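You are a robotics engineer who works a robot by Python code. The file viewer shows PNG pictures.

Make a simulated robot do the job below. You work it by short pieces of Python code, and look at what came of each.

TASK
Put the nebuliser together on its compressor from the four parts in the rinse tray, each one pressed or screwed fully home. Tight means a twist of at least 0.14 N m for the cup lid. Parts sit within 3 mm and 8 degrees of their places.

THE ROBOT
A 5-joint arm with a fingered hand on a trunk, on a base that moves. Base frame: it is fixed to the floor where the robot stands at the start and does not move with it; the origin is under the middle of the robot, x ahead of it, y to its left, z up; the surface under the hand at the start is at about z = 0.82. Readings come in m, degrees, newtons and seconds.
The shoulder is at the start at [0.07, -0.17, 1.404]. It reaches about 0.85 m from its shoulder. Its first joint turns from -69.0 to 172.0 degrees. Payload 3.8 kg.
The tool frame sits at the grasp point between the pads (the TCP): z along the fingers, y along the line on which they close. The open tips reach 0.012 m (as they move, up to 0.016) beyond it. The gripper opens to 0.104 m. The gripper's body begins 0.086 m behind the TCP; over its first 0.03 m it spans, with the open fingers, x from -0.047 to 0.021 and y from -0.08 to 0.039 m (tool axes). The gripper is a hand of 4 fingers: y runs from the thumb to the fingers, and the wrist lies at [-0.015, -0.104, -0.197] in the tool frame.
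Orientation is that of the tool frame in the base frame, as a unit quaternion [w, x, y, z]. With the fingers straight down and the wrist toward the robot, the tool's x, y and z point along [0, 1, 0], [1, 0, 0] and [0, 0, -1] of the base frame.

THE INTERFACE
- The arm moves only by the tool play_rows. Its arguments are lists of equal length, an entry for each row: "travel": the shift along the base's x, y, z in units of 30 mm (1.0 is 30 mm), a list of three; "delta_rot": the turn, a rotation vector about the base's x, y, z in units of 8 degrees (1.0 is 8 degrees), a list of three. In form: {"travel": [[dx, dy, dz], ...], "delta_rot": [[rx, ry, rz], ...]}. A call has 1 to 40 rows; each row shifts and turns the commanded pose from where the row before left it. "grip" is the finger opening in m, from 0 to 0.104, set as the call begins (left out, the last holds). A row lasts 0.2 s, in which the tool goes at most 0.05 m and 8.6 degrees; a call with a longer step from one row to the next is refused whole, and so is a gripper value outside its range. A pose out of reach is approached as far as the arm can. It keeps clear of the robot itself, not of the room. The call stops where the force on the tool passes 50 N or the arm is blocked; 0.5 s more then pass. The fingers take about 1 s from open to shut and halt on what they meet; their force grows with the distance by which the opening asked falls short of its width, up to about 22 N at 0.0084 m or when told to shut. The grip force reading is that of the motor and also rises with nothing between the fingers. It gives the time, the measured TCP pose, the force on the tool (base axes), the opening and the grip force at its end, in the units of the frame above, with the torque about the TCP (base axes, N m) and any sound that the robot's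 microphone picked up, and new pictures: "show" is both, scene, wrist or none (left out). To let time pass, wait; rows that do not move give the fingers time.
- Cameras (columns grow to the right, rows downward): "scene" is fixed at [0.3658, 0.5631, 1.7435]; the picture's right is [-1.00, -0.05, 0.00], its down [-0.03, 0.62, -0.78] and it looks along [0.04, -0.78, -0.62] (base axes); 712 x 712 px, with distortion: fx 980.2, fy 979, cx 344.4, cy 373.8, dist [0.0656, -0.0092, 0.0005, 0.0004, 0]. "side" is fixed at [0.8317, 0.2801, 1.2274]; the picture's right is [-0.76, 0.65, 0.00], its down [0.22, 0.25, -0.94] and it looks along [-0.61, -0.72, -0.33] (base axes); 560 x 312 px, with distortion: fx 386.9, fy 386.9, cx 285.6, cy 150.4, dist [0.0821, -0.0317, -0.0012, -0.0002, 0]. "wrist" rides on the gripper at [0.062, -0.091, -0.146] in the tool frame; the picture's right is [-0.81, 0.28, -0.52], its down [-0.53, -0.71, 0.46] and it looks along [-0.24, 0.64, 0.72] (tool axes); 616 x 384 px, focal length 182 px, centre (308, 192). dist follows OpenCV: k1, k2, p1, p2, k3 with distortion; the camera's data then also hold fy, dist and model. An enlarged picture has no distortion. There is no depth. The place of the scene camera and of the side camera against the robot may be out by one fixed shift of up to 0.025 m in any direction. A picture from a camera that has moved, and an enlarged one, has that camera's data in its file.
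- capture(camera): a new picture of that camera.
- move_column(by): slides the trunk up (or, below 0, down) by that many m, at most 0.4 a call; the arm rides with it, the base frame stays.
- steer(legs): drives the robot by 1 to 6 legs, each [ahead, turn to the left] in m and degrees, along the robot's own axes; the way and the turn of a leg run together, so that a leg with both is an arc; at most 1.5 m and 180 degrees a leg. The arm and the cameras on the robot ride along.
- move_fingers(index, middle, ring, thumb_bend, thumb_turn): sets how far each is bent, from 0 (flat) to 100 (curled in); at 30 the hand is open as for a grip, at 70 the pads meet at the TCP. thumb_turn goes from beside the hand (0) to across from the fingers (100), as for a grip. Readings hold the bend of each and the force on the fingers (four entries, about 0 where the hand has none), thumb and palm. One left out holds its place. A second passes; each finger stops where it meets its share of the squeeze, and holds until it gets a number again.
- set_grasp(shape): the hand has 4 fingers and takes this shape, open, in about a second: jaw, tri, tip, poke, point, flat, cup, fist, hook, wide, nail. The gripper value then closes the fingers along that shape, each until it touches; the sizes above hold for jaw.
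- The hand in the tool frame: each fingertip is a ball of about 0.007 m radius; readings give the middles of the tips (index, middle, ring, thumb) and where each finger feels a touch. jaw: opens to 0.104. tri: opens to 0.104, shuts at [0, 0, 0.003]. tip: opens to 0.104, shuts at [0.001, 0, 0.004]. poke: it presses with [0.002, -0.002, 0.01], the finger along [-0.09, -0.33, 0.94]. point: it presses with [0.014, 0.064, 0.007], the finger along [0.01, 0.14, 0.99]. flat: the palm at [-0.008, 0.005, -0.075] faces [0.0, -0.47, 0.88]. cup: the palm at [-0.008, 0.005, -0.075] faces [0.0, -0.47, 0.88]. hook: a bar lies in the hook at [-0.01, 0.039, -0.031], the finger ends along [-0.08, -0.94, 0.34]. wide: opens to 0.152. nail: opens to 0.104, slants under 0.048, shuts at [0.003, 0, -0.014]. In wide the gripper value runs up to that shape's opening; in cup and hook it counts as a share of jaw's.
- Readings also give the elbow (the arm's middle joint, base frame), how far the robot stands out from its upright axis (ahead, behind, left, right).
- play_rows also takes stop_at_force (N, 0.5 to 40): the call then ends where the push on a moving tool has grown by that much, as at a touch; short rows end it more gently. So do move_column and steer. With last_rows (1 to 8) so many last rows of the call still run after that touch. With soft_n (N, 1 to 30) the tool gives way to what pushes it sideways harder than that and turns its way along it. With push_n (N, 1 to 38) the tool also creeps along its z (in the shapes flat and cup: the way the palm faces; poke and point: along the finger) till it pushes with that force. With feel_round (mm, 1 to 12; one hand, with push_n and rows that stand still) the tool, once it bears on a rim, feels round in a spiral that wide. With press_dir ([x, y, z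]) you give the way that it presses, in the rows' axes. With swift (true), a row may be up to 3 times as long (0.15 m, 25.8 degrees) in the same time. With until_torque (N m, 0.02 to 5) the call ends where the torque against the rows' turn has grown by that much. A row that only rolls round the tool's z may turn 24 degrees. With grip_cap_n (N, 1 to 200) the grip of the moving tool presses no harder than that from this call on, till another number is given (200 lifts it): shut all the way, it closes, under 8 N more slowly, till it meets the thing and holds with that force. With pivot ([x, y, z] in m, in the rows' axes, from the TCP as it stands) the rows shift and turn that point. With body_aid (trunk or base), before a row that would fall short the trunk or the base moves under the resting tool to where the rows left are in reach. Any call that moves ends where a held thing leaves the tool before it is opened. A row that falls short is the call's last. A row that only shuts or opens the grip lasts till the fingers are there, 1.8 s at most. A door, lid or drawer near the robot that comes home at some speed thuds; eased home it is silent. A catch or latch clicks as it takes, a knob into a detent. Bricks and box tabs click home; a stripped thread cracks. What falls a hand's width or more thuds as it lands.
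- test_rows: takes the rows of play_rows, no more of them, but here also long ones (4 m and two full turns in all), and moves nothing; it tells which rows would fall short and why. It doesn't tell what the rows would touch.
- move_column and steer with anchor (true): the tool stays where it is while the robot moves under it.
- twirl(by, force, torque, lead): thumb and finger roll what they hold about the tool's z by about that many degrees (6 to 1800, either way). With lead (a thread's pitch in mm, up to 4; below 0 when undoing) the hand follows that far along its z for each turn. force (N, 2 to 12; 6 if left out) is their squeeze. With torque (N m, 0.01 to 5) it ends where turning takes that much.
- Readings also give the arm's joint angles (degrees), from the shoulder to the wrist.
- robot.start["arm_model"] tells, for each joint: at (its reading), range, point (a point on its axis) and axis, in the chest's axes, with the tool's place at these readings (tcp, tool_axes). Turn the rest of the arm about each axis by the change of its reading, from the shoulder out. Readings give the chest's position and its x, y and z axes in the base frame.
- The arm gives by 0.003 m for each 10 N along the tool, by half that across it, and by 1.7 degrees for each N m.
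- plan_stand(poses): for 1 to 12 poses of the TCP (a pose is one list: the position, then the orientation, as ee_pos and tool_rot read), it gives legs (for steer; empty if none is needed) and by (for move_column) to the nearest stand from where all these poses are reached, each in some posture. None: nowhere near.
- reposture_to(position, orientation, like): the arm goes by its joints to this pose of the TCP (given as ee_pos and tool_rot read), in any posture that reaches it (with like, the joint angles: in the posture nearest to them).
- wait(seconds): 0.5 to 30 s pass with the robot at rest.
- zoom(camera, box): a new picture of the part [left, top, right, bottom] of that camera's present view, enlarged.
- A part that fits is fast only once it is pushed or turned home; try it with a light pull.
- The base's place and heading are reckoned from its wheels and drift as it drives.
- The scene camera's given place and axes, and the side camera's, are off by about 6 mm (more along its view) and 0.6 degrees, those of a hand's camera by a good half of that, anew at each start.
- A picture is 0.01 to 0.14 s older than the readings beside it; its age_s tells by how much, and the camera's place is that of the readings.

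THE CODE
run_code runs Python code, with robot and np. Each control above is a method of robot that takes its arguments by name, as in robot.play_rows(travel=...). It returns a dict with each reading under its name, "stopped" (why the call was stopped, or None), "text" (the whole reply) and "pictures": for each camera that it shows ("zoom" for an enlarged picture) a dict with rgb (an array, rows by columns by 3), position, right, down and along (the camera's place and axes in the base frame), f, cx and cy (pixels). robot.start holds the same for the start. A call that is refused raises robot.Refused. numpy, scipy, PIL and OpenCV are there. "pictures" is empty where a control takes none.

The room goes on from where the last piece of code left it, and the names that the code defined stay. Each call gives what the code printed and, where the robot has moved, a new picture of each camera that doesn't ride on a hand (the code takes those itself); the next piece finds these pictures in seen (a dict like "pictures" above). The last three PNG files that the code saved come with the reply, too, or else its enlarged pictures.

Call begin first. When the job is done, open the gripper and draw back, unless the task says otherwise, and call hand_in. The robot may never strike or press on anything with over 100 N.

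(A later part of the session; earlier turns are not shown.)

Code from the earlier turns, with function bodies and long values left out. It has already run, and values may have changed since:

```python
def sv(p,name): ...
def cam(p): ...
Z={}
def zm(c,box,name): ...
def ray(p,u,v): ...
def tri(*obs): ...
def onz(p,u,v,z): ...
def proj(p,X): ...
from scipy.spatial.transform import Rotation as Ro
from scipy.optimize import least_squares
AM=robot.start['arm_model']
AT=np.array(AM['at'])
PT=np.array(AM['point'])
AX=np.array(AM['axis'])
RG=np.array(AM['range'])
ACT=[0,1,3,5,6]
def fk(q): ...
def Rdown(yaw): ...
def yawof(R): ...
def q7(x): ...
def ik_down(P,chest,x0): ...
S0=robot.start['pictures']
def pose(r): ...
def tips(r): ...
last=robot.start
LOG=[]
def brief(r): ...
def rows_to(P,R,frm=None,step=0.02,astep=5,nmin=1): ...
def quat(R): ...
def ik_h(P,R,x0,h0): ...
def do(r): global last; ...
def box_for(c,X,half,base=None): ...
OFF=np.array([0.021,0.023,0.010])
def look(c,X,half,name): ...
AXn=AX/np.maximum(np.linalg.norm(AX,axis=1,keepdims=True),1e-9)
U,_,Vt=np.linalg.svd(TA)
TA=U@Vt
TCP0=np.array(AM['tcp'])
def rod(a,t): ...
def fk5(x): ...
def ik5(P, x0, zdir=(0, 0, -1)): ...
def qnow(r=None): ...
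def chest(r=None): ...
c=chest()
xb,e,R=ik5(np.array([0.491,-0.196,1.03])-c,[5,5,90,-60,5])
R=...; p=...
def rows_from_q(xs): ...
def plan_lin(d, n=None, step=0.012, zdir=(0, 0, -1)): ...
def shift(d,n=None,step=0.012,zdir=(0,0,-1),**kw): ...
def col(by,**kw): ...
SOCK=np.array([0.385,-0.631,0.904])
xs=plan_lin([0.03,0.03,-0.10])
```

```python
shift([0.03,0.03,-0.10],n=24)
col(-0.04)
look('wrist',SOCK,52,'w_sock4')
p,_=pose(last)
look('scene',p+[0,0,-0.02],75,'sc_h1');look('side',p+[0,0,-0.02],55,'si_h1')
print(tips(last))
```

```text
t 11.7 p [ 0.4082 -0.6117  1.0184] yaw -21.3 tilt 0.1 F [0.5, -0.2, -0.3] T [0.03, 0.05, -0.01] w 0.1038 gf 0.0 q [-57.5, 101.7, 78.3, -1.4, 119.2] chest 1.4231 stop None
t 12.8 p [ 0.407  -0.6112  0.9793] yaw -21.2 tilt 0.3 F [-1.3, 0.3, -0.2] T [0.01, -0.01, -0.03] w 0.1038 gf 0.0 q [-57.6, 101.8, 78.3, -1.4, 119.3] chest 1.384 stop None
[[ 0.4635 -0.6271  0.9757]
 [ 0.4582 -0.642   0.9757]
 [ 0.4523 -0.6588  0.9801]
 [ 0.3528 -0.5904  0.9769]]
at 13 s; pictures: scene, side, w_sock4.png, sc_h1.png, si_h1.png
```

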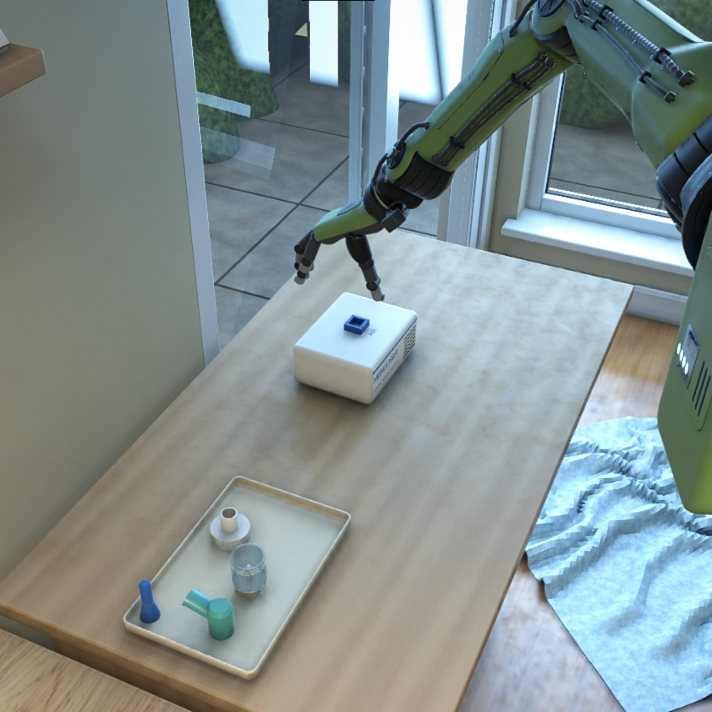

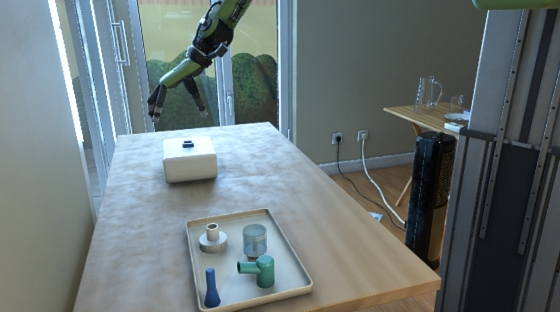

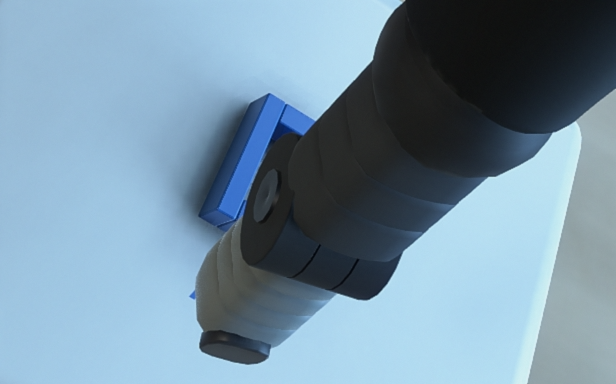

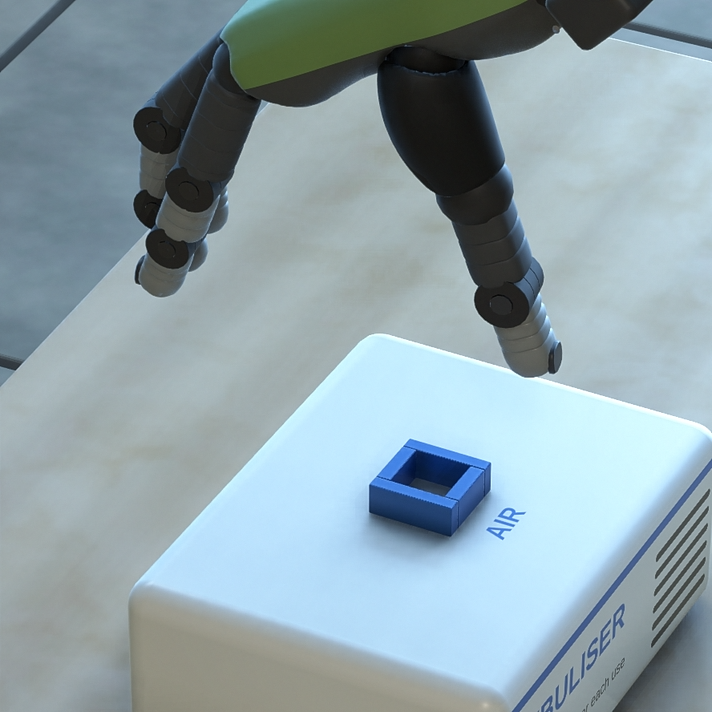

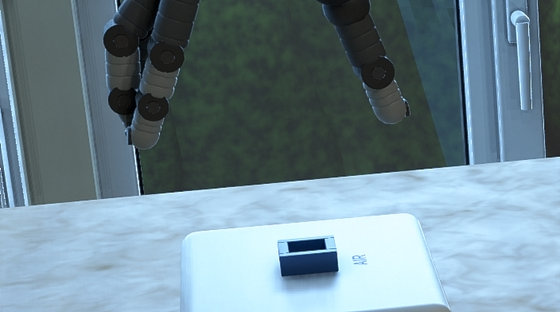

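```python
def plan_transfer(xb,n=36,lift=0.0):
    xa=qnow();pa,Ra,_,_=fk5(xa);pb,Rb,_,_=fk5(xb)
    xs=[xa];x=xa.copy()
    ss=np.linspace(0,1,121)
    for s in ss[1:]:
        ref=xa*(1-s)+xb*s;P=pa*(1-s)+pb*s+[0,0,lift*np.sin(np.pi*s)]
        zd=Ra[:,2]*(1-s)+Rb[:,2]*s
        for it in range(30):
            p,R,J,_=fk5(x);z=R[:,2]
            Jz=(np.eye(3)-np.outer(z,z))@J[3:]
            W=np.diag([1,1,0.1,0.1,0.3])*0.25
            A=np.r_[J[:3]*np.array([[3],[3],[20]]),0.5*Jz,W];e=np.r_[(P-p)*[3,3,20],0.5*np.cross(z,zd),W@np.radians(ref-x)]
            dx=np.linalg.lstsq(A,e,rcond=None)[0];x=x+np.degrees(dx)*0.7
        xs.append(x.copy())
    xs=np.array(xs);xs[-1]=xb
    # resample evenly in cost
    F=[fk5(x) for x in xs]
    c=[0]
    for k in range(1,len(xs)):
        c.append(c[-1]+max(np.linalg.norm(F[k][0]-F[k-1][0])/0.03,Ro.from_matrix(F[k][1]@F[k-1][1].T).magnitude()/np.radians(5),np.abs(xs[k]-xs[k-1]).max()/5))
    c=np.array(c);n=int(min(40,np.ceil(c[-1])));u=np.linspace(0,1,n+1);u=0.6*u+0.4*(1-np.cos(np.pi*u))/2
    return np.array([np.interp(u*c[-1],c,xs[:,j]) for j in range(5)]).T
col(0.08)
c=chest()
xb,e,R=ik5(np.array([0.50,-0.196,1.05])-c,[5,5,90,-60,5])
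xs=plan_transfer(xb)
for x in xs:
    p,R,_,ps=fk5(x);print(np.round(x),p+c,'yaw %.0f tilt %.0f'%(yawof(R),np.degrees(np.arccos(-R[2,2]))),'elb',np.round(ps[2]+c,2))
print(robot.test_rows(**rows_from_q(xs))['text'])
```

```text
t 14.3 p [ 0.4072 -0.6113  1.0583] yaw -21.2 tilt 0.1 F [-0.5, -0.1, 0.2] T [0.03, -0.04, 0.03] w 0.1038 gf 0.1 q [-57.6, 101.8, 78.4, -1.4, 119.3] chest 1.4636 stop None
[-58. 102.  78.  -1. 119.] [ 0.4075 -0.6106  1.0589] yaw -21 tilt 0 elb [ 0.14 -0.5   1.48]
[-56. 101.  80.  -1. 115.] [ 0.4089 -0.5989  1.0586] yaw -18 tilt 0 elb [ 0.14 -0.5   1.47]
[-54.  99.  82.  -1. 111.] [ 0.4104 -0.5856  1.0584] yaw -15 tilt 1 elb [ 0.13 -0.5   1.47]
[-52.  98.  84.  -1. 107.] [ 0.4123 -0.57    1.0581] yaw -11 tilt 2 elb [ 0.12 -0.51  1.47]
[-50.  96.  87.  -2. 102.] [ 0.4147 -0.5505  1.0577] yaw -8 tilt 3 elb [ 0.11 -0.51  1.46]
[-48.  94.  91.  -5.  98.] [ 0.4177 -0.5292  1.0574] yaw -6 tilt 5 elb [ 0.1  -0.51  1.46]
[-47.  92.  95. -11. 100.] [ 0.4225 -0.5167  1.0599] yaw -10 tilt 7 elb [ 0.1  -0.51  1.45]
[-46.  91.  95. -10.  98.] [ 0.4255 -0.5115  1.0622] yaw -8 tilt 8 elb [ 0.09 -0.51  1.45]
[-46.  91.  98. -15. 101.] [ 0.4236 -0.5078  1.0606] yaw -13 tilt 8 elb [ 0.09 -0.51  1.45]
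[-45.  90.  97. -11.  98.] [ 0.4275 -0.5048  1.0635] yaw -9 tilt 9 elb [ 0.09 -0.51  1.44]
[-45.  90.  99. -16. 100.] [ 0.4267 -0.5009  1.063 ] yaw -12 tilt 9 elb [ 0.09 -0.51  1.44]
[-44.  89.  99. -15.  98.] [ 0.4286 -0.4959  1.0645] yaw -11 tilt 10 elb [ 0.09 -0.51  1.44]
[-43.  87. 102. -20.  99.] [ 0.4298 -0.4884  1.0662] yaw -15 tilt 11 elb [ 0.08 -0.51  1.43]
[-42.  86. 105. -27. 103.] [ 0.427  -0.4875  1.0668] yaw -21 tilt 12 elb [ 0.08 -0.51  1.43]
[-42.  85. 108. -34. 106.] [ 0.4229 -0.4867  1.0687] yaw -27 tilt 13 elb [ 0.07 -0.51  1.42]
[-42.  84. 111. -41. 110.] [ 0.4176 -0.4858  1.0714] yaw -34 tilt 13 elb [ 0.07 -0.51  1.42]
[-41.  82. 109. -37. 103.] [ 0.4171 -0.4809  1.0648] yaw -28 tilt 13 elb [ 0.06 -0.51  1.41]
[-41.  83. 107. -30.  98.] [ 0.4193 -0.4789  1.0604] yaw -20 tilt 12 elb [ 0.06 -0.51  1.41]
[-42.  83. 104. -22.  92.] [ 0.4205 -0.4769  1.0571] yaw -13 tilt 11 elb [ 0.06 -0.51  1.41]
[-40.  80. 107. -29.  93.] [ 0.4197 -0.4698  1.0582] yaw -18 tilt 12 elb [ 0.05 -0.5   1.4 ]
[-39.  79. 110. -36.  98.] [ 0.4168 -0.4689  1.0613] yaw -25 tilt 13 elb [ 0.05 -0.5   1.39]
[-38.  78. 111. -38.  98.] [ 0.4164 -0.4671  1.062 ] yaw -27 tilt 14 elb [ 0.05 -0.5   1.39]
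[-38.  77. 109. -33.  91.] [ 0.4204 -0.4641  1.0589] yaw -20 tilt 14 elb [ 0.05 -0.5   1.38]
[-36.  72. 112. -39.  91.] [ 0.4186 -0.4555  1.0591] yaw -26 tilt 15 elb [ 0.03 -0.49  1.36]
[-33.  68. 113. -40.  84.] [ 0.4224 -0.4454  1.0563] yaw -24 tilt 16 elb [ 0.02 -0.48  1.34]
[-29.  63. 113. -44.  79.] [ 0.4263 -0.4464  1.0563] yaw -26 tilt 16 elb [ 0.02 -0.47  1.32]
[-25.  58. 114. -52.  77.] [ 0.4286 -0.4465  1.0563] yaw -32 tilt 16 elb [ 0.02 -0.46  1.29]
[-21.  54. 115. -59.  74.] [ 0.4298 -0.4418  1.0556] yaw -37 tilt 15 elb [ 0.02 -0.44  1.27]
[-17.  49. 115. -66.  71.] [ 0.4317 -0.4371  1.0551] yaw -41 tilt 14 elb [ 0.03 -0.43  1.24]
[-13.  45. 115. -73.  68.] [ 0.4353 -0.428   1.0549] yaw -45 tilt 12 elb [ 0.04 -0.41  1.22]
[ -8.  39. 116. -79.  62.] [ 0.4435 -0.402   1.0543] yaw -46 tilt 9 elb [ 0.06 -0.38  1.2 ]
[ -5.  34. 116. -81.  56.] [ 0.4517 -0.3745  1.0537] yaw -43 tilt 6 elb [ 0.07 -0.36  1.18]
[ -3.  30. 117. -83.  50.] [ 0.4589 -0.3492  1.0532] yaw -39 tilt 5 elb [ 0.08 -0.34  1.17]
[ -1.  26. 117. -83.  44.] [ 0.4656 -0.3257  1.0527] yaw -35 tilt 4 elb [ 0.09 -0.32  1.16]
[ -0.  23. 117. -83.  38.] [ 0.4716 -0.3038  1.0522] yaw -31 tilt 3 elb [ 0.1  -0.3   1.15]
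[  1.  19. 117. -84.  32.] [ 0.4772 -0.2832  1.0518] yaw -27 tilt 2 elb [ 0.11 -0.28  1.14]
[  2.  16. 117. -84.  27.] [ 0.4825 -0.2637  1.0514] yaw -23 tilt 1 elb [ 0.11 -0.26  1.14]
[  3.  13. 116. -84.  23.] [ 0.4873 -0.2453  1.051 ] yaw -19 tilt 1 elb [ 0.12 -0.25  1.14]
[  4.  11. 116. -84.  18.] [ 0.4919 -0.2278  1.0507] yaw -15 tilt 1 elb [ 0.12 -0.23  1.13]
[  5.   8. 115. -84.  14.] [ 0.4961 -0.2114  1.0503] yaw -12 tilt 0 elb [ 0.13 -0.22  1.13]
[  6.   6. 114. -84.  10.] [ 0.5   -0.196  1.05 ] yaw -9 tilt 0 elb [ 0.13 -0.2   1.13]
every row is in reach
fingertips at the last pose, as now bent (base frame): [[0.558, -0.2, 1.047], [0.557, -0.217, 1.046], [0.554, -0.233, 1.05], [0.442, -0.188, 1.048]]
at 14 s; pictures: scene, side
```

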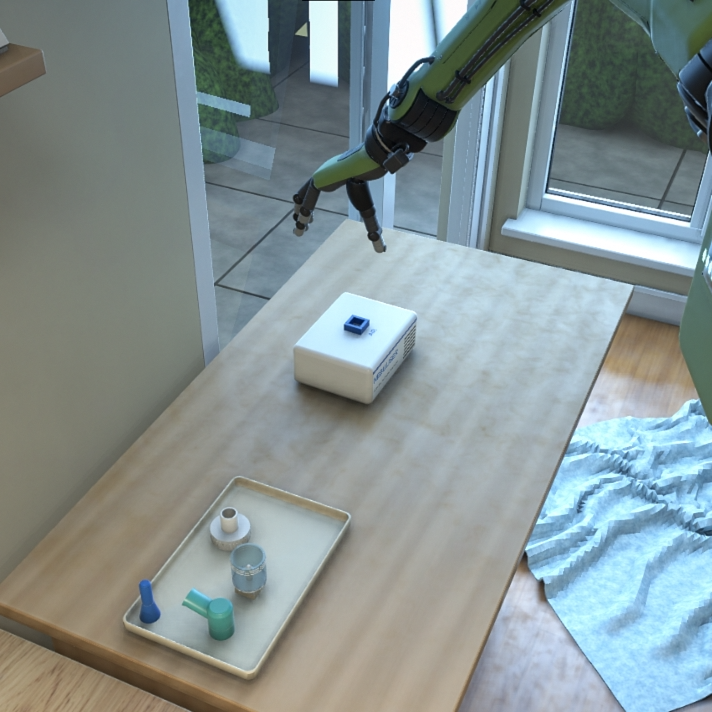

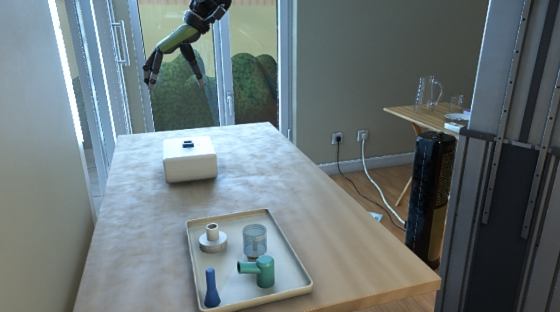

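```python
def plan_transfer(xb,n=34,lift=0.0):
    xa=qnow();pa=fk5(xa)[0];pb=fk5(xb)[0]
    xs=[]
    u=np.linspace(0,1,n+1);u=0.55*u+0.45*(1-np.cos(np.pi*u))/2
    for s in u:
        ref=xa*(1-s)+xb*s;zt=pa[2]*(1-s)+pb[2]*s+lift*np.sin(np.pi*s);a=0
        v=np.array([0.45,0,1,-1.1,0])
        for it in range(20):
            p,R,J,_=fk5(ref+a*v);a+=np.clip(np.degrees((zt-p[2])/(J[2]@v)),-8,8)
        xs.append(ref+a*v)
    return np.array(xs)
def showpath(xs,k=3):
    c=chest()
    for x in xs[::k]:
        p,R,_,ps=fk5(x);print(np.round(x),p+c,'yaw %.0f tilt %.0f'%(yawof(R),np.degrees(np.arccos(-R[2,2]))),'elb',np.round(ps[2]+c,2))
    rw=rows_from_q(xs);print('max',np.linalg.norm(rw['travel'],axis=1).max()*30,np.linalg.norm(rw['delta_rot'],axis=1).max()*8)
xs=plan_transfer(xb);showpath(xs)
print(robot.test_rows(**rows_from_q(xs))['text'])
```

```text
[-58. 102.  78.  -1. 119.] [ 0.4075 -0.6106  1.0589] yaw -21 tilt 0 elb [ 0.14 -0.5   1.48]
[-52.  96.  84. -10. 113.] [ 0.4081 -0.6039  1.0584] yaw -23 tilt 5 elb [ 0.12 -0.51  1.46]
[-46.  89.  90. -20. 105.] [ 0.4097 -0.5911  1.0577] yaw -24 tilt 10 elb [ 0.09 -0.51  1.44]
[-39.  81.  96. -31.  95.] [ 0.4132 -0.5702  1.0569] yaw -27 tilt 15 elb [ 0.06 -0.5   1.4 ]
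[-32.  71. 103. -42.  84.] [ 0.4188 -0.5402  1.056 ] yaw -29 tilt 17 elb [ 0.04 -0.49  1.36]
[-24.  61. 108. -52.  73.] [ 0.427  -0.5012  1.0551] yaw -31 tilt 18 elb [ 0.03 -0.47  1.3 ]
[-17.  50. 112. -62.  61.] [ 0.4376 -0.4547  1.0541] yaw -31 tilt 16 elb [ 0.04 -0.43  1.25]
[-10.  40. 115. -70.  49.] [ 0.4501 -0.4029  1.0531] yaw -30 tilt 13 elb [ 0.05 -0.39  1.2 ]
[ -5.  30. 117. -76.  37.] [ 0.4635 -0.3491  1.0522] yaw -26 tilt 9 elb [ 0.07 -0.34  1.17]
[ -0.  21. 117. -80.  27.] [ 0.4767 -0.2965  1.0514] yaw -21 tilt 6 elb [ 0.1  -0.29  1.15]
[  3.  14. 116. -82.  19.] [ 0.4883 -0.2484  1.0507] yaw -15 tilt 3 elb [ 0.12 -0.25  1.14]
[  5.   8. 115. -83.  12.] [ 0.4975 -0.2076  1.0502] yaw -10 tilt 1 elb [ 0.13 -0.21  1.13]
max 18.533806094581596 2.211922133656947
every row is in reach
fingertips at the last pose, as now bent (base frame): [[0.558, -0.2, 1.047], [0.557, -0.217, 1.046], [0.554, -0.233, 1.05], [0.442, -0.188, 1.048]]
at 14 s; pictures: scene, side
```

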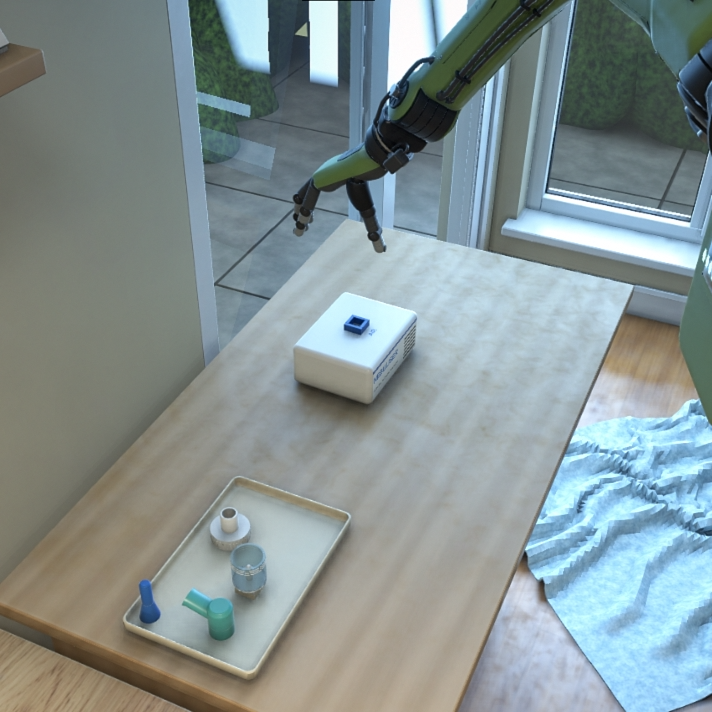

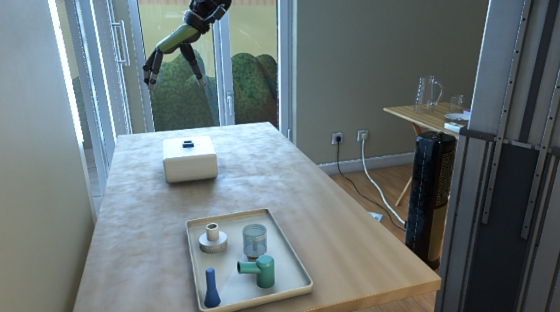

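```python
def runq(xs,**kw):
    r=robot.play_rows(**rows_from_q(xs),**kw);do(r)
    for l in r['text'].split('\n'):
        if 'reach' in l or 'sound' in l or 'heard' in l: print('  !!',l)
    return r
runq(xs)
CUP=np.array([0.491,-0.196,0.87])
shift([0,0,-0.07])
look('wrist',CUP,52,'w_cup0')
sv(Z['w_cup0_full'],'wf.png')
p,_=pose(last)
look('scene',p+[0,0,0],70,'sc_h2');look('side',p,70,'si_h2')
sv(Z['w_cup0_full'],'wf.png');sv(Z['w_cup0'],'w_cup0.png')
```

```text
t 21.6 p [ 0.501  -0.1964  1.049 ] yaw -8.6 tilt 0.2 F [0.2, -0.4, 0.3] T [0.01, 0.0, -0.02] w 0.1038 gf 0.0 q [5.9, 6.0, 114.0, -83.3, 9.9] chest 1.4659 stop None
t 23.2 p [ 0.4987 -0.1972  0.9794] yaw -8.0 tilt 0.4 F [0.1, -0.3, -0.1] T [0.01, 0.03, -0.04] w 0.1038 gf 0.2 q [2.4, 5.4, 103.5, -69.3, 9.5] chest 1.4659 stop None
at 23 s; pictures: scene, side, si_h2.png, wf.png, w_cup0.png
```

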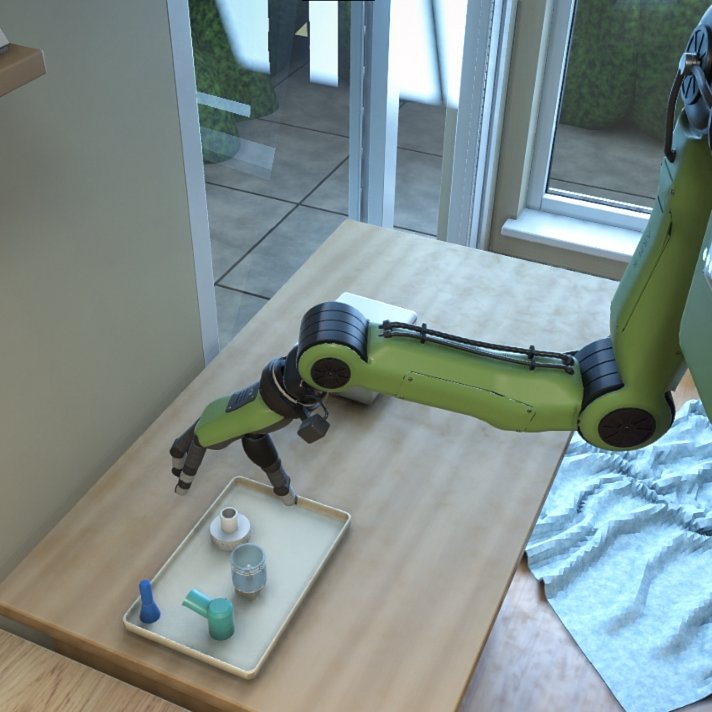

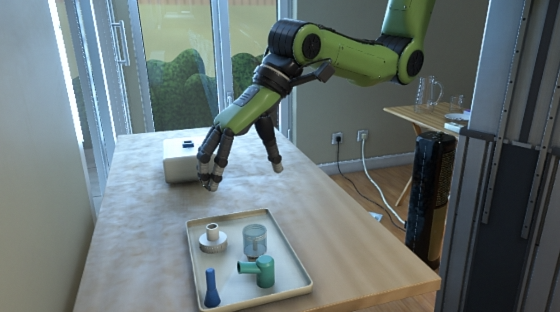

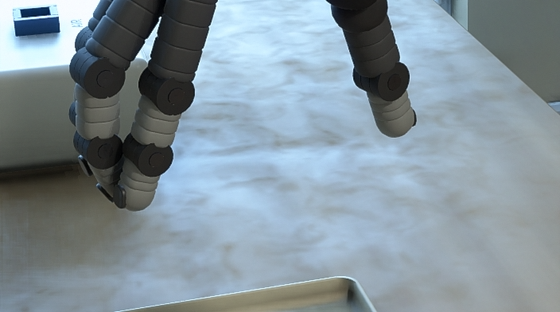

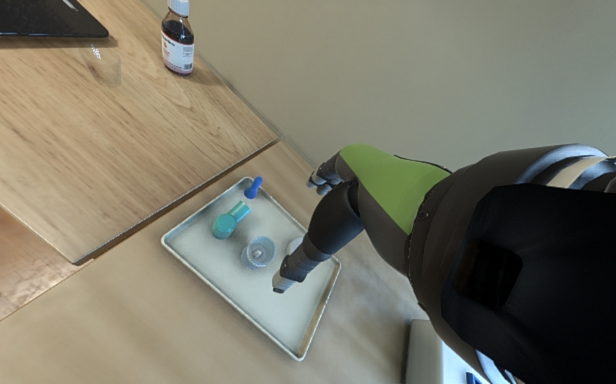

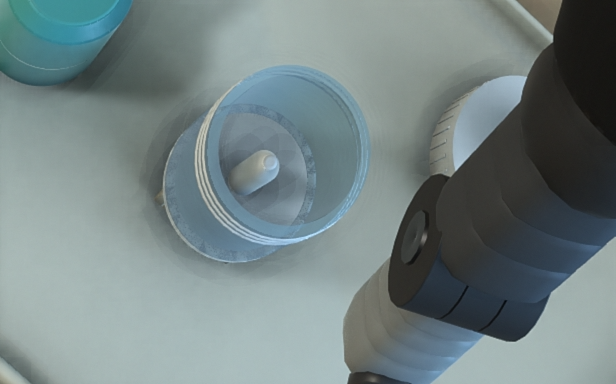

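```python
def goto(P,**kw):
    return shift(np.array(P)-pose(last)[0],**kw)
LID=np.array([0.525,-0.274,0.855]);BAF=np.array([0.598,-0.152,0.86]);MOU=np.array([0.515,-0.137,0.855])
goto([0.55,-0.30,0.96])
look('wrist',CUP,52,'w_cup1');look('wrist',LID,52,'w_lid1');look('wrist',(BAF+MOU)/2,70,'w_baf1')
```

```text
t 25.6 p [ 0.5521 -0.3001  0.962 ] yaw -23.2 tilt 0.4 F [0.1, 0.1, -0.4] T [-0.01, 0.02, -0.04] w 0.1038 gf 0.0 q [11.7, 15.1, 85.9, -63.8, 24.5] chest 1.4648 stop None
at 26 s; pictures: scene, side, w_cup1.png, w_lid1.png, w_baf1.png
```

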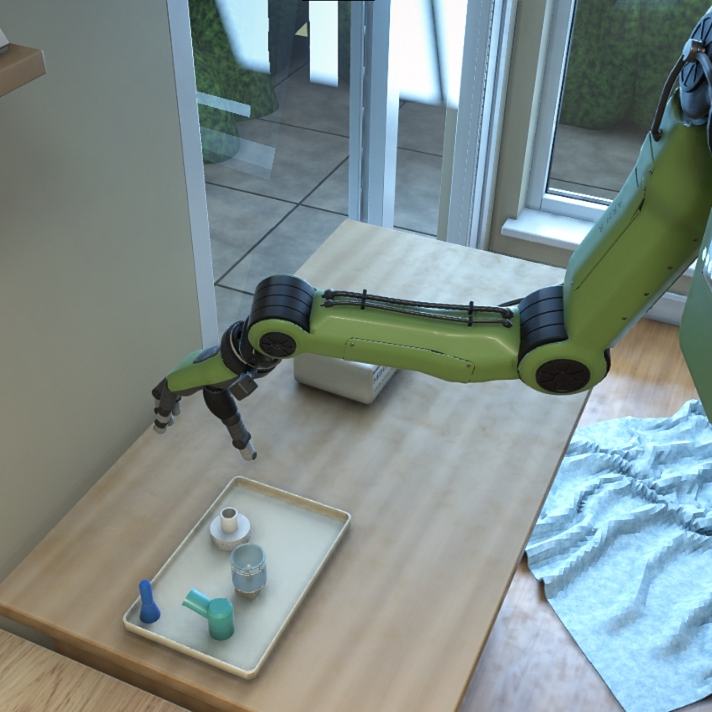

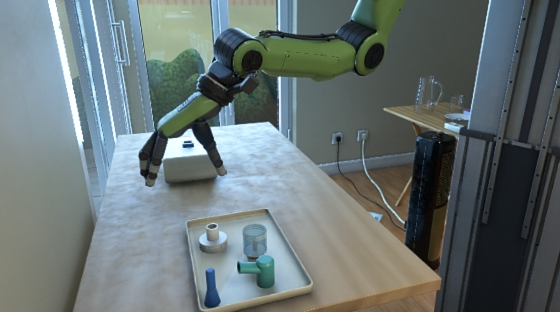

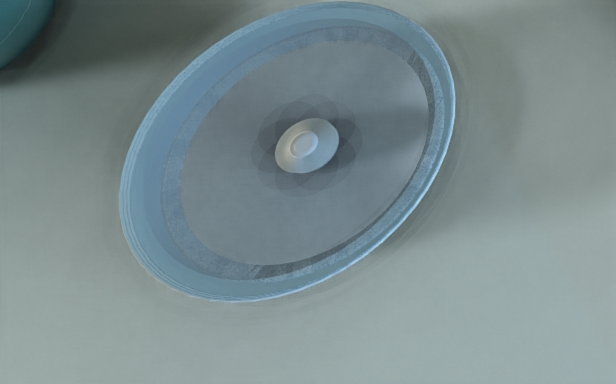

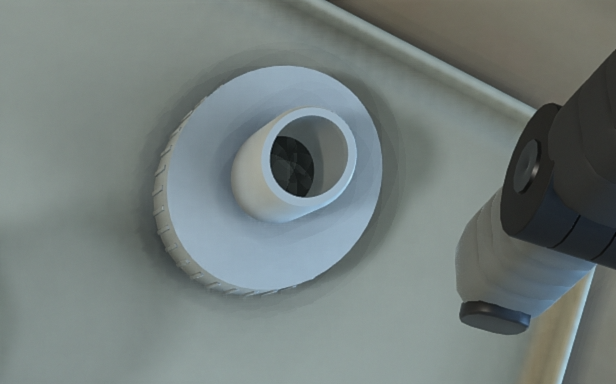

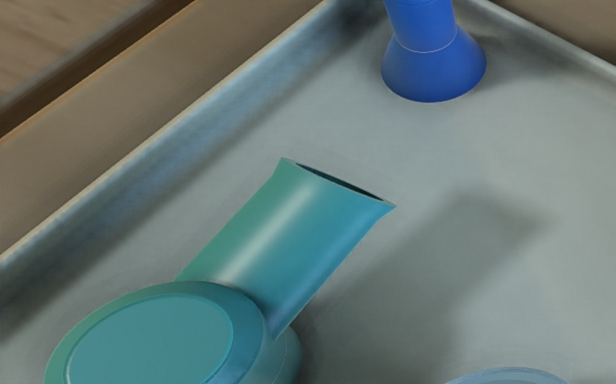

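```python
goto([0.60,-0.19,0.96])
look('wrist',CUP,52,'w_cup2');look('wrist',MOU,52,'w_mou2');look('wrist',BAF,52,'w_baf2')
```

```text
t 28.3 p [ 0.5983 -0.1904  0.9572] yaw -5.4 tilt 0.4 F [-0.5, -0.2, 0.0] T [0.02, -0.02, -0.02] w 0.1038 gf 0.0 q [18.9, 3.4, 77.3, -58.9, 5.4] chest 1.4648 stop None
at 28 s; pictures: scene, side, w_cup2.png, w_mou2.png, w_baf2.png
```

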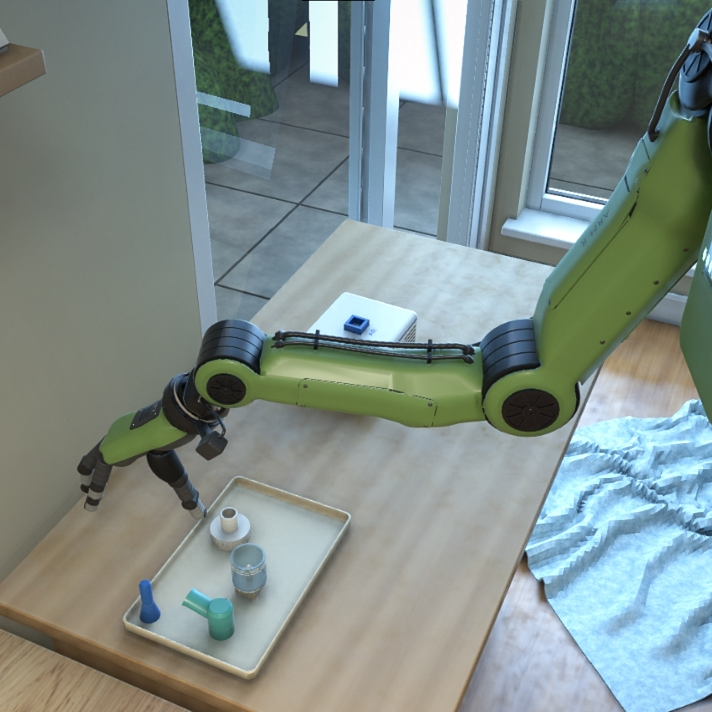

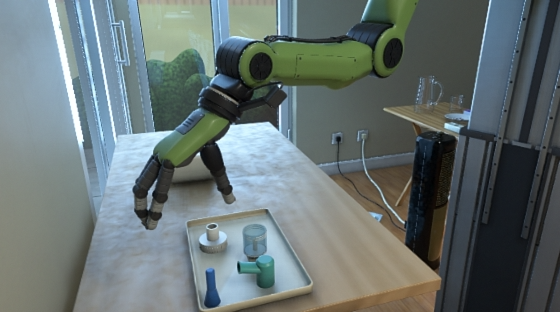

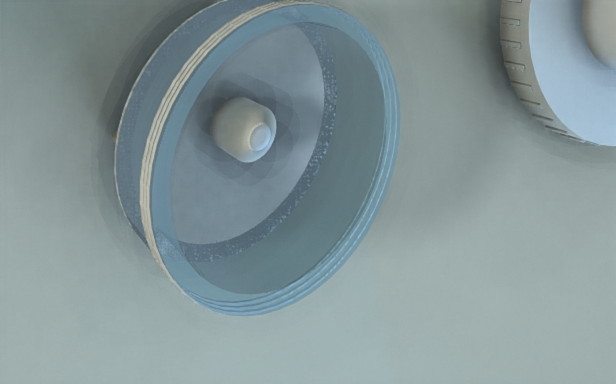

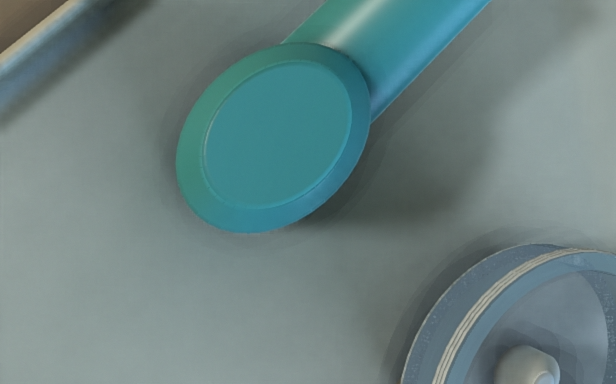

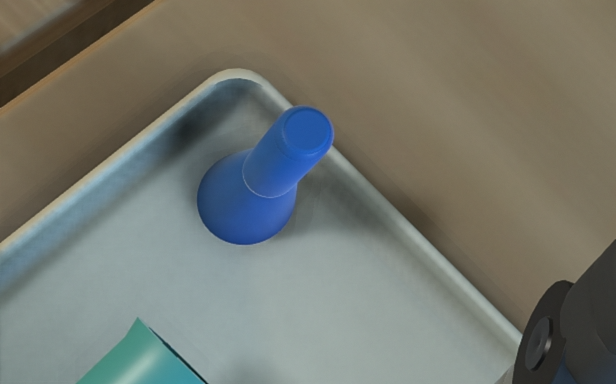

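```python
def camtype(p):
    if np.allclose(p['position'],S0['scene']['position'],atol=1e-3): return 0
    if np.allclose(p['position'],S0['side']['position'],atol=1e-3): return 1
    return 2
CAL=np.zeros((3,6));CAL[0,:3]=-OFF;CAL[1,:3]=-OFF
def fix(p,cal=None):
    cal=CAL if cal is None else cal
    k=camtype(p);M=np.array([p['right'],p['down'],p['along']],float).T
    U,_,Vt=np.linalg.svd(M);M=U@Vt
    pos=np.array(p['position'],float)+(cal[k,:3] if k<2 else M@cal[k,:3])
    M=M@Ro.from_rotvec(cal[k,3:]).as_matrix()
    return dict(position=pos,right=M[:,0],down=M[:,1],along=M[:,2],f=p['f'],cx=p['cx'],cy=p['cy'],rgb=p['rgb'])
OBS={
'S1':[('z2',303,257),('sc_h1',369,485),('si_comp',240,83),('si_h1',279,256),('w_sock0',221,193),('w_sock2',200,183),('w_sock3',222,145),('w_sock1',228,178)],
'S2':[('z2',342,211),('sc_h1',409,439),('si_comp',238,68),('si_h1',277,241),('w_sock0',313,115),('w_sock2',305,99),('w_sock3',329,135),('w_sock1',318,104)],
'S3':[('z2',424,235),('sc_h1',491,463),('si_comp',295,64),('si_h1',333,236),('w_sock0',377,198),('w_sock2',381,201),('w_sock3',350,246),('w_sock1',381,187)],
'S4':[('z2',385,281),('sc_h1',452,508),('si_comp',298,78),('si_h1',337,251),('w_sock0',288,279),('w_sock2',281,293),('w_sock3',239,262),('w_sock1',293,266)],
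'hole':[('w_sock0',289.5,201.5),('w_sock1',295,188.5),('w_sock2',276.5,201),('w_sock3',270,207.5)],
'noz':[('sc_cup',379,456),('si_cup',381,138),('w_cup0',269,161),('w_cup1',304,144),('w_cup2',260,137)],
'lid':[('sc_cup',251,118),('si_cup',130,66),('w_lid1',309,157),('w_tray0',284,265)],
'baf':[('z1',89,367),('z3',192,189),('w_baf2',307,130),('w_tray0',166,36)],
'mou':[('z1',355,448),('z3',353,159),('w_mou2',278,134),('w_baf1',150,352)]}
KN=[]
T=tips(robot.start);KN+=[(T[3],'sc_h0',587,515),(T[3],'si_h0',395,232),(T[0],'sc_h0',131,515),(T[0],'si_h0',173,266)]
T=tips(Z['sc_h1']['reading']);KN+=[(T[3],'sc_h1',527,352),(T[3],'si_h1',391,109),(T[0],'sc_h1',162,275),(T[0],'si_h1',146,135)]
T=tips(Z['si_h2']['reading']);KN+=[(T[3],'si_h2',394,120),(T[0],'si_h2',138,194)]
names=list(OBS)
def mm(p,X,u,v):
    d=(X-p['position'])@p['along'];return (proj(p,X)-[u,v])*d/p['f']*1000
def res(x,show=False):
    cal=x[:18].reshape(3,6);P=x[18:].reshape(-1,3);out=[];C={}
    def g(n):
        if n not in C:C[n]=fix(Z[n],cal)
        return C[n]
    for nm,X in zip(names,P):
        for n,u,v in OBS[nm]:
            e=mm(g(n),X,u,v);out+=list(e/0.4)
            if show: print(nm,n,np.round(e,1),end='; ')
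        if show: print()
    for X,n,u,v in KN:
        e=mm(g(n),X,u,v);out+=list(e/1.5)
        if show: print('tip',n,np.round(e,1),end='; ')
    out+=list((cal[0,:3]-cal[1,:3])/0.008)+list((cal[0,:3]+cal[1,:3])/0.04)+list(cal[:2,3:].ravel()/0.01)+list(cal[2,:3]/0.003)+list(cal[2,3:]/0.006)
    return np.array(out)
P0=[tri(*[(fix(Z[n]),u,v) for n,u,v in OBS[nm]])[0] for nm in names]
s=least_squares(res,np.r_[CAL.ravel(),np.ravel(P0)],x_scale=0.001,loss='soft_l1')
res(s.x,True);CAL=s.x[:18].reshape(3,6);PTS=dict(zip(names,s.x[18:].reshape(-1,3)))
print();print(CAL);print(PTS)
```

```text
S1 z2 [23.7  8.1]; S1 sc_h1 [23.9  8. ]; S1 si_comp [28. -0.]; S1 si_h1 [28.3 -0.3]; S1 w_sock0 [ 2.1 -1.4]; S1 w_sock2 [ 1.1 -1.4]; S1 w_sock3 [0.2 0.1]; S1 w_sock1 [ 0.6 -0.2]; 
S2 z2 [-8.2  7.6]; S2 sc_h1 [-8.2  7.5]; S2 si_comp [ 4.6 -0.2]; S2 si_h1 [ 4.9 -0.4]; S2 w_sock0 [1.3 1.1]; S2 w_sock2 [ 1.1 -0.1]; S2 w_sock3 [ 0.2 -2.2]; S2 w_sock1 [0. 2.]; 
S3 z2 [-22.7  -8.2]; S3 sc_h1 [-22.7  -8.4]; S3 si_comp [-25.4  -0.1]; S3 si_h1 [-25.    0.3]; S3 w_sock0 [-0.2  1.9]; S3 w_sock2 [-0.8  0.7]; S3 w_sock3 [-1.9 -0.7]; S3 w_sock1 [-1.8  2.8]; 
S4 z2 [ 9.9 -7.7]; S4 sc_h1 [ 9.8 -7.5]; S4 si_comp [-2.3  0.4]; S4 si_h1 [-2.5  0.2]; S4 w_sock0 [ 0.2 -0.7]; S4 w_sock2 [-1.5 -1.5]; S4 w_sock3 [-1.9  0.7]; S4 w_sock1 [-1.6 -0. ]; 
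hole w_sock0 [ 1.3 -0.2]; hole w_sock1 [-0.3  0.9]; hole w_sock2 [ 0.2 -0.6]; hole w_sock3 [-0.8 -0. ]; 
noz sc_cup [-0.   0.2]; noz si_cup [-0.  -0.1]; noz w_cup0 [0.2 0.9]; noz w_cup1 [-1.9 -0.1]; noz w_cup2 [ 0.6 -0.1]; 
lid sc_cup [ 0.4 -0.3]; lid si_cup [0.3 0. ]; lid w_lid1 [-0.8 -0.2]; lid w_tray0 [ 0.5 -0.1]; 
baf z1 [-0.2  0. ]; baf z3 [-0.1  0.1]; baf w_baf2 [0.2 0.3]; baf w_tray0 [-0.2 -0. ]; 
mou z1 [-0.1 -0. ]; mou z3 [-0.2  0.2]; mou w_mou2 [1.2 0.2]; mou w_baf1 [-0.6  0.2]; 
tip sc_h0 [-0.3  0.5]; tip si_h0 [0.  1.2]; tip sc_h0 [-1.   0.7]; tip si_h0 [-0.8  1.1]; tip sc_h1 [ 1.2 -0.3]; tip si_h1 [ 0.2 -0.1]; tip sc_h1 [ 0.7 -0.1]; tip si_h1 [0.1 0.1]; tip si_h2 [ 1.3 -4.3]; tip si_h2 [ 0.4 -4.7]; 
[[-0.0026 -0.0016 -0.0209  0.0142  0.0163 -0.0068]
 [-0.0122 -0.0069 -0.0177  0.0096 -0.0001  0.0094]
 [ 0.0066  0.0025 -0.0033 -0.0112 -0.0062 -0.0007]]
{'S1': array([ 0.3764, -0.6188,  0.8987]), 'S2': array([ 0.3968, -0.6288,  0.9089]), 'S3': array([ 0.3863, -0.6531,  0.9029]), 'S4': array([ 0.3654, -0.6428,  0.8928]), 'hole': array([ 0.3824, -0.6363,  0.8877]), 'noz': array([ 0.4913, -0.194 ,  0.8597]), 'lid': array([ 0.5246, -0.2753,  0.8605]), 'baf': array([ 0.6003, -0.1507,  0.8741]), 'mou': array([ 0.5158, -0.1345,  0.8609])}
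at 28 s; pictures: none, as the robot has not moved
```

```python
wv={k:OBS[k][4:] for k in ['S1','S2','S3','S4']}
for a,b in [('S4','S1'),('S1','S2'),('S2','S3'),('S3','S4')]: OBS[a]=OBS[a][:4]+wv[b]
CAL=np.zeros((3,6));CAL[0,:3]=-OFF;CAL[1,:3]=-OFF
P0=[tri(*[(fix(Z[n]),u,v) for n,u,v in OBS[nm]])[0] for nm in names]
s=least_squares(res,np.r_[CAL.ravel(),np.ravel(P0)],x_scale=0.001,loss='soft_l1')
res(s.x,True);CAL=s.x[:18].reshape(3,6);PTS=dict(zip(names,s.x[18:].reshape(-1,3)))
print();print(CAL);print(PTS)
for a,b in [('S1','S2'),('S2','S3'),('S3','S4'),('S4','S1')]:
    d=PTS[b]-PTS[a];print(np.linalg.norm(d),np.degrees(np.arctan2(d[1],d[0])))
for r in LOG: 
    p,R,_,_=fk5(qnow(r));print(np.round((p+chest(r)-pose(r)[0])*1000,1),r['robot x, y, heading'],r['chest position'])
```

```text
S1 z2 [-0.  -0.2]; S1 sc_h1 [ 0.2 -0.3]; S1 si_comp [0.  0.5]; S1 si_h1 [0.3 0.2]; S1 w_sock0 [ 1.1 -0.2]; S1 w_sock2 [ 0.2 -0.6]; S1 w_sock3 [-0.2 -0.3]; S1 w_sock1 [-0.1  0.7]; 
S2 z2 [0.2 0.2]; S2 sc_h1 [0.1 0.1]; S2 si_comp [-0.2  0. ]; S2 si_h1 [ 0.1 -0.2]; S2 w_sock0 [ 1.3 -0.1]; S2 w_sock2 [ 0.1 -0.8]; S2 w_sock3 [-0.1 -0.1]; S2 w_sock1 [-0.3  0.9]; 
S3 z2 [-0.2  0.2]; S3 sc_h1 [-0.3  0.1]; S3 si_comp [-0.3 -0.5]; S3 si_h1 [ 0.1 -0.1]; S3 w_sock0 [1.1 0.1]; S3 w_sock2 [-0.1 -0.8]; S3 w_sock3 [-0.5  0.3]; S3 w_sock1 [-0.7  0.7]; 
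S4 z2 [ 0.  -0.3]; S4 sc_h1 [-0.  -0.1]; S4 si_comp [0.1 0.2]; S4 si_h1 [-0.1 -0. ]; S4 w_sock0 [ 0.8 -0.6]; S4 w_sock2 [ 0.  -0.5]; S4 w_sock3 [-0.7  0.2]; S4 w_sock1 [-0.7  0.6]; 
hole w_sock0 [ 1.2 -0.2]; hole w_sock1 [-0.4  0.9]; hole w_sock2 [ 0.2 -0.5]; hole w_sock3 [-0.4 -0. ]; 
noz sc_cup [-0.  0.]; noz si_cup [-0.2 -0.1]; noz w_cup0 [-0.   1.1]; noz w_cup1 [-1.1  0.4]; noz w_cup2 [ 0.9 -1.1]; 
lid sc_cup [ 0.1 -0.1]; lid si_cup [ 0.3 -0.2]; lid w_lid1 [-1.7  0. ]; lid w_tray0 [ 0.8 -0.1]; 
baf z1 [-0.1  0.2]; baf z3 [-0.   0.1]; baf w_baf2 [0.4 0.3]; baf w_tray0 [-0.  -0.2]; 
mou z1 [-0.  -0.1]; mou z3 [-0.1  0.2]; mou w_mou2 [ 1.6 -0.2]; mou w_baf1 [-0.3  1. ]; 
tip sc_h0 [-0.5  0.4]; tip si_h0 [0.3 0.7]; tip sc_h0 [-0.9  1. ]; tip si_h0 [-0.3  0.4]; tip sc_h1 [ 1.3 -0.6]; tip si_h1 [-0.  -0.3]; tip sc_h1 [ 1.3 -0.3]; tip si_h1 [ 0.2 -0.7]; tip si_h2 [ 0.7 -0.7]; tip si_h2 [ 0.4 -1.5]; 
[[-0.0108 -0.0057 -0.0066  0.004   0.0096 -0.0037]
 [-0.0106 -0.0072 -0.0079  0.0018  0.0029  0.001 ]
 [ 0.006  -0.0013 -0.0092 -0.0112 -0.0013 -0.0025]]
{'S1': array([ 0.4015, -0.6277,  0.9004]), 'S2': array([ 0.3901, -0.6533,  0.9001]), 'S3': array([ 0.3643, -0.6412,  0.9003]), 'S4': array([ 0.3755, -0.6161,  0.9006]), 'hole': array([ 0.3827, -0.6345,  0.8895]), 'noz': array([ 0.4914, -0.1918,  0.8635]), 'lid': array([ 0.5252, -0.2723,  0.8641]), 'baf': array([ 0.6006, -0.1483,  0.8783]), 'mou': array([ 0.5157, -0.1319,  0.8654])}
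0.02799408587379434 -113.92375156882103
0.028512459668898166 154.99866963897853
0.02749085550303203 65.93300137681072
0.02843884361503632 -23.989570788564958
[-0.5  1.3  0.6] [0.0032, 0.0023, -0.1] [-0.0006, -0.0002, 1.4048]
[-0.3  0.8  0.3] [0.0032, 0.0023, -0.1] [-0.0003, 0.0008, 1.3346]
[-1.4  0.1 -0.1] [0.0032, 0.0023, -0.1] [-0.0003, 0.0004, 1.3346]
[-0.5 -0.2  0.7] [0.0032, 0.0023, -0.1] [-0.0003, -0.0001, 1.2969]
[0.  1.6 1. ] [0.0032, 0.0023, -0.1] [0.0002, -0.0005, 1.4235]
[0.3 0.4 0.4] [0.0032, 0.0023, -0.1] [0.0007, -0.0001, 1.4231]
[ 1.2 -0.1  0.2] [0.0032, 0.0023, -0.1] [0.0004, -0.0002, 1.384]
[0.3 0.7 0.6] [0.0032, 0.0023, -0.1] [-0.0003, -0.0004, 1.4636]
[-0.4  0.1  2.1] [0.0032, 0.0023, -0.1] [0.0, -0.0001, 1.4659]
[1.3 0.9 1.8] [0.0032, 0.0023, -0.1] [-0.0001, -0.0004, 1.4659]
[-0.1  1.1  0.2] [0.0032, 0.0023, -0.1] [0.0007, -0.0, 1.4648]
[2.  1.3 1.5] [0.0032, 0.0023, -0.1] [0.0004, 0.0004, 1.4648]
at 28 s; pictures: none, as the robot has not moved
```

```python
import cv2
def F(n): return fix(Z[n])
def zr(n,xy,top=None,bot=None,left=None,right=None,r=None):
    p=F(n);out={}
    for nm,uv in (('l',left),('r',right)):
        if uv is None: continue
        o,d=ray(p,*uv);dh=d[:2]/np.linalg.norm(d[:2]);w=np.array(xy)-o[:2]
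        t=w@dh/np.linalg.norm(d[:2]);out[nm]=(round(abs(w[0]*dh[1]-w[1]*dh[0])*1000,1),round((o+d*t)[2],4))
    if bot is not None:
        o,d=ray(p,*bot);dh=d[:2]/np.linalg.norm(d[:2]);w=np.array(xy)-o[:2]
        t=(w@dh-r)/np.linalg.norm(d[:2]);out['z_near']=round((o+d*t)[2],4)
    print(n,out)
c=PTS['noz'][:2]
print('cup rim');zr('sc_cup',c,left=(260,410),right=(491,398),bot=(378,485),r=0.0205);zr('si_cup',c,left=(307,92),right=(450,82),bot=(379,123),r=0.0205)
print('cup bottom');zr('sc_cup',c,left=(275,555),right=(497,540),bot=(388,634),r=0.0205);zr('si_cup',c,left=(314,212),right=(452,202),bot=(386,250),r=0.0205)
print('nozzle');zr('sc_cup',c,left=(363,540),right=(405,540),bot=(385,555),r=0.004);zr('si_cup',c,left=(370,200),right=(396,200),bot=(383,210),r=0.004)
c=PTS['lid'][:2]
print('lid top');zr('sc_cup',c,left=(129,215),right=(388,205),bot=(262,303),r=0.0245);zr('si_cup',c,left=(54,145),right=(217,128),bot=(137,180),r=0.0245)
print('lid bottom');zr('sc_cup',c,bot=(262,361),r=0.0245);zr('si_cup',c,bot=(140,226),r=0.0245)
print('chimney');zr('sc_cup',c,left=(196,120),right=(306,116));zr('sc_cup',c,left=(205,120),right=(296,116));zr('si_cup',c,left=(95,70),right=(165,63));zr('sc_cup',c,left=(200,205),right=(316,205))
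c=PTS['baf'][:2]
print('baffle');zr('z1',c,left=(69,372),right=(110,370));zr('z1',c,left=(80,437),right=(122,432),bot=(101,447),r=0.0065);zr('z1',c,left=(71,485),right=(146,477),bot=(110,510),r=0.012);zr('z3',c,left=(179,193),right=(206,191));zr('z3',c,left=(176,285),right=(224,280),bot=(200,299),r=0.012)
c=PTS['mou'][:2]
print('mouth');zr('z1',c,left=(308,462),right=(403,455));zr('z1',c,left=(317,537),right=(409,530),bot=(364,571),r=0.0145);zr('z3',c,left=(328,228),right=(382,225),bot=(355,243),r=0.0145)
print('holder')
print(tri((F('sc_cup'),418,676),(F('si_cup'),346,276)))
for z in (0.812,0.815):
    P=[onz(F('sc_cup'),u,v,z) for u,v in [(292,632),(418,676),(477,590)]];print(P,[np.degrees(np.arctan2(*(P[i+1]-P[i])[1::-1])) for i in range(2)],np.linalg.norm(P[1]-P[0]))
print('tray corner',tri((F('z1'),14,492),(F('z3'),165,305)))
look('scene',CUP+[0,0,-0.03],30,'sc_hold');look('side',CUP+[0,0,-0.035],30,'si_hold');
```

```text
cup rim
sc_cup {'l': (np.float64(20.1), np.float64(0.8793)), 'r': (np.float64(20.5), np.float64(0.8766)), 'z_near': np.float64(0.8796)}
si_cup {'l': (np.float64(20.2), np.float64(0.88)), 'r': (np.float64(20.2), np.float64(0.881)), 'z_near': np.float64(0.881)}
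cup bottom
sc_cup {'l': (np.float64(19.9), np.float64(0.8404)), 'r': (np.float64(20.0), np.float64(0.8384)), 'z_near': np.float64(0.8397)}
si_cup {'l': (np.float64(19.6), np.float64(0.8405)), 'r': (np.float64(20.1), np.float64(0.8414)), 'z_near': np.float64(0.84)}
nozzle
sc_cup {'l': (np.float64(4.0), np.float64(0.8415)), 'r': (np.float64(3.5), np.float64(0.8403)), 'z_near': np.float64(0.8415)}
si_cup {'l': (np.float64(3.5), np.float64(0.8431)), 'r': (np.float64(4.0), np.float64(0.8426)), 'z_near': np.float64(0.8421)}
lid top
sc_cup {'l': (np.float64(24.6), np.float64(0.8422)), 'r': (np.float64(24.3), np.float64(0.8371)), 'z_near': np.float64(0.8398)}
si_cup {'l': (np.float64(24.4), np.float64(0.8402)), 'r': (np.float64(24.5), np.float64(0.8398)), 'z_near': np.float64(0.8397)}
lid bottom
sc_cup {'z_near': np.float64(0.8239)}
si_cup {'z_near': np.float64(0.8239)}
chimney
sc_cup {'l': (np.float64(10.3), np.float64(0.8651)), 'r': (np.float64(10.2), np.float64(0.863))}
sc_cup {'l': (np.float64(8.7), np.float64(0.8648)), 'r': (np.float64(8.3), np.float64(0.8632))}
si_cup {'l': (np.float64(10.7), np.float64(0.8639)), 'r': (np.float64(10.1), np.float64(0.8638))}
sc_cup {'l': (np.float64(11.2), np.float64(0.8422)), 'r': (np.float64(10.6), np.float64(0.8387))}
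baffle
z1 {'l': (np.float64(6.1), np.float64(0.8784)), 'r': (np.float64(6.2), np.float64(0.8752))}
z1 {'l': (np.float64(6.4), np.float64(0.847)), 'r': (np.float64(6.6), np.float64(0.845)), 'z_near': np.float64(0.8478)}
z1 {'l': (np.float64(11.8), np.float64(0.8252)), 'r': (np.float64(11.7), np.float64(0.8208)), 'z_near': np.float64(0.8233)}
z3 {'l': (np.float64(6.2), np.float64(0.8773)), 'r': (np.float64(6.6), np.float64(0.8763))}
z3 {'l': (np.float64(11.2), np.float64(0.8241)), 'r': (np.float64(12.2), np.float64(0.8227)), 'z_near': np.float64(0.8234)}
mouth
z1 {'l': (np.float64(14.7), np.float64(0.8621)), 'r': (np.float64(14.5), np.float64(0.859))}
z1 {'l': (np.float64(14.8), np.float64(0.825)), 'r': (np.float64(14.1), np.float64(0.8219)), 'z_near': np.float64(0.8232)}
z3 {'l': (np.float64(14.0), np.float64(0.8233)), 'r': (np.float64(14.8), np.float64(0.8239)), 'z_near': np.float64(0.8243)}
holder
(array([ 0.4906, -0.2027,  0.803 ]), [8.8, 8.8])
[array([ 0.5102, -0.1935,  0.812 ]), array([ 0.486 , -0.1847,  0.812 ]), array([ 0.4775, -0.205 ,  0.812 ])] [np.float64(159.89777209501696), np.float64(-112.7678439668852)] 0.02579025661699222
[array([ 0.5097, -0.1911,  0.815 ]), array([ 0.4856, -0.1823,  0.815 ]), array([ 0.4771, -0.2026,  0.815 ])] [np.float64(159.89777209501727), np.float64(-112.76784396688534)] 0.025706603843111964
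tray corner (array([ 0.6266, -0.1338,  0.8341]), [0.1, 0.1])
at 28 s; pictures: sc_hold.png, si_hold.png
```

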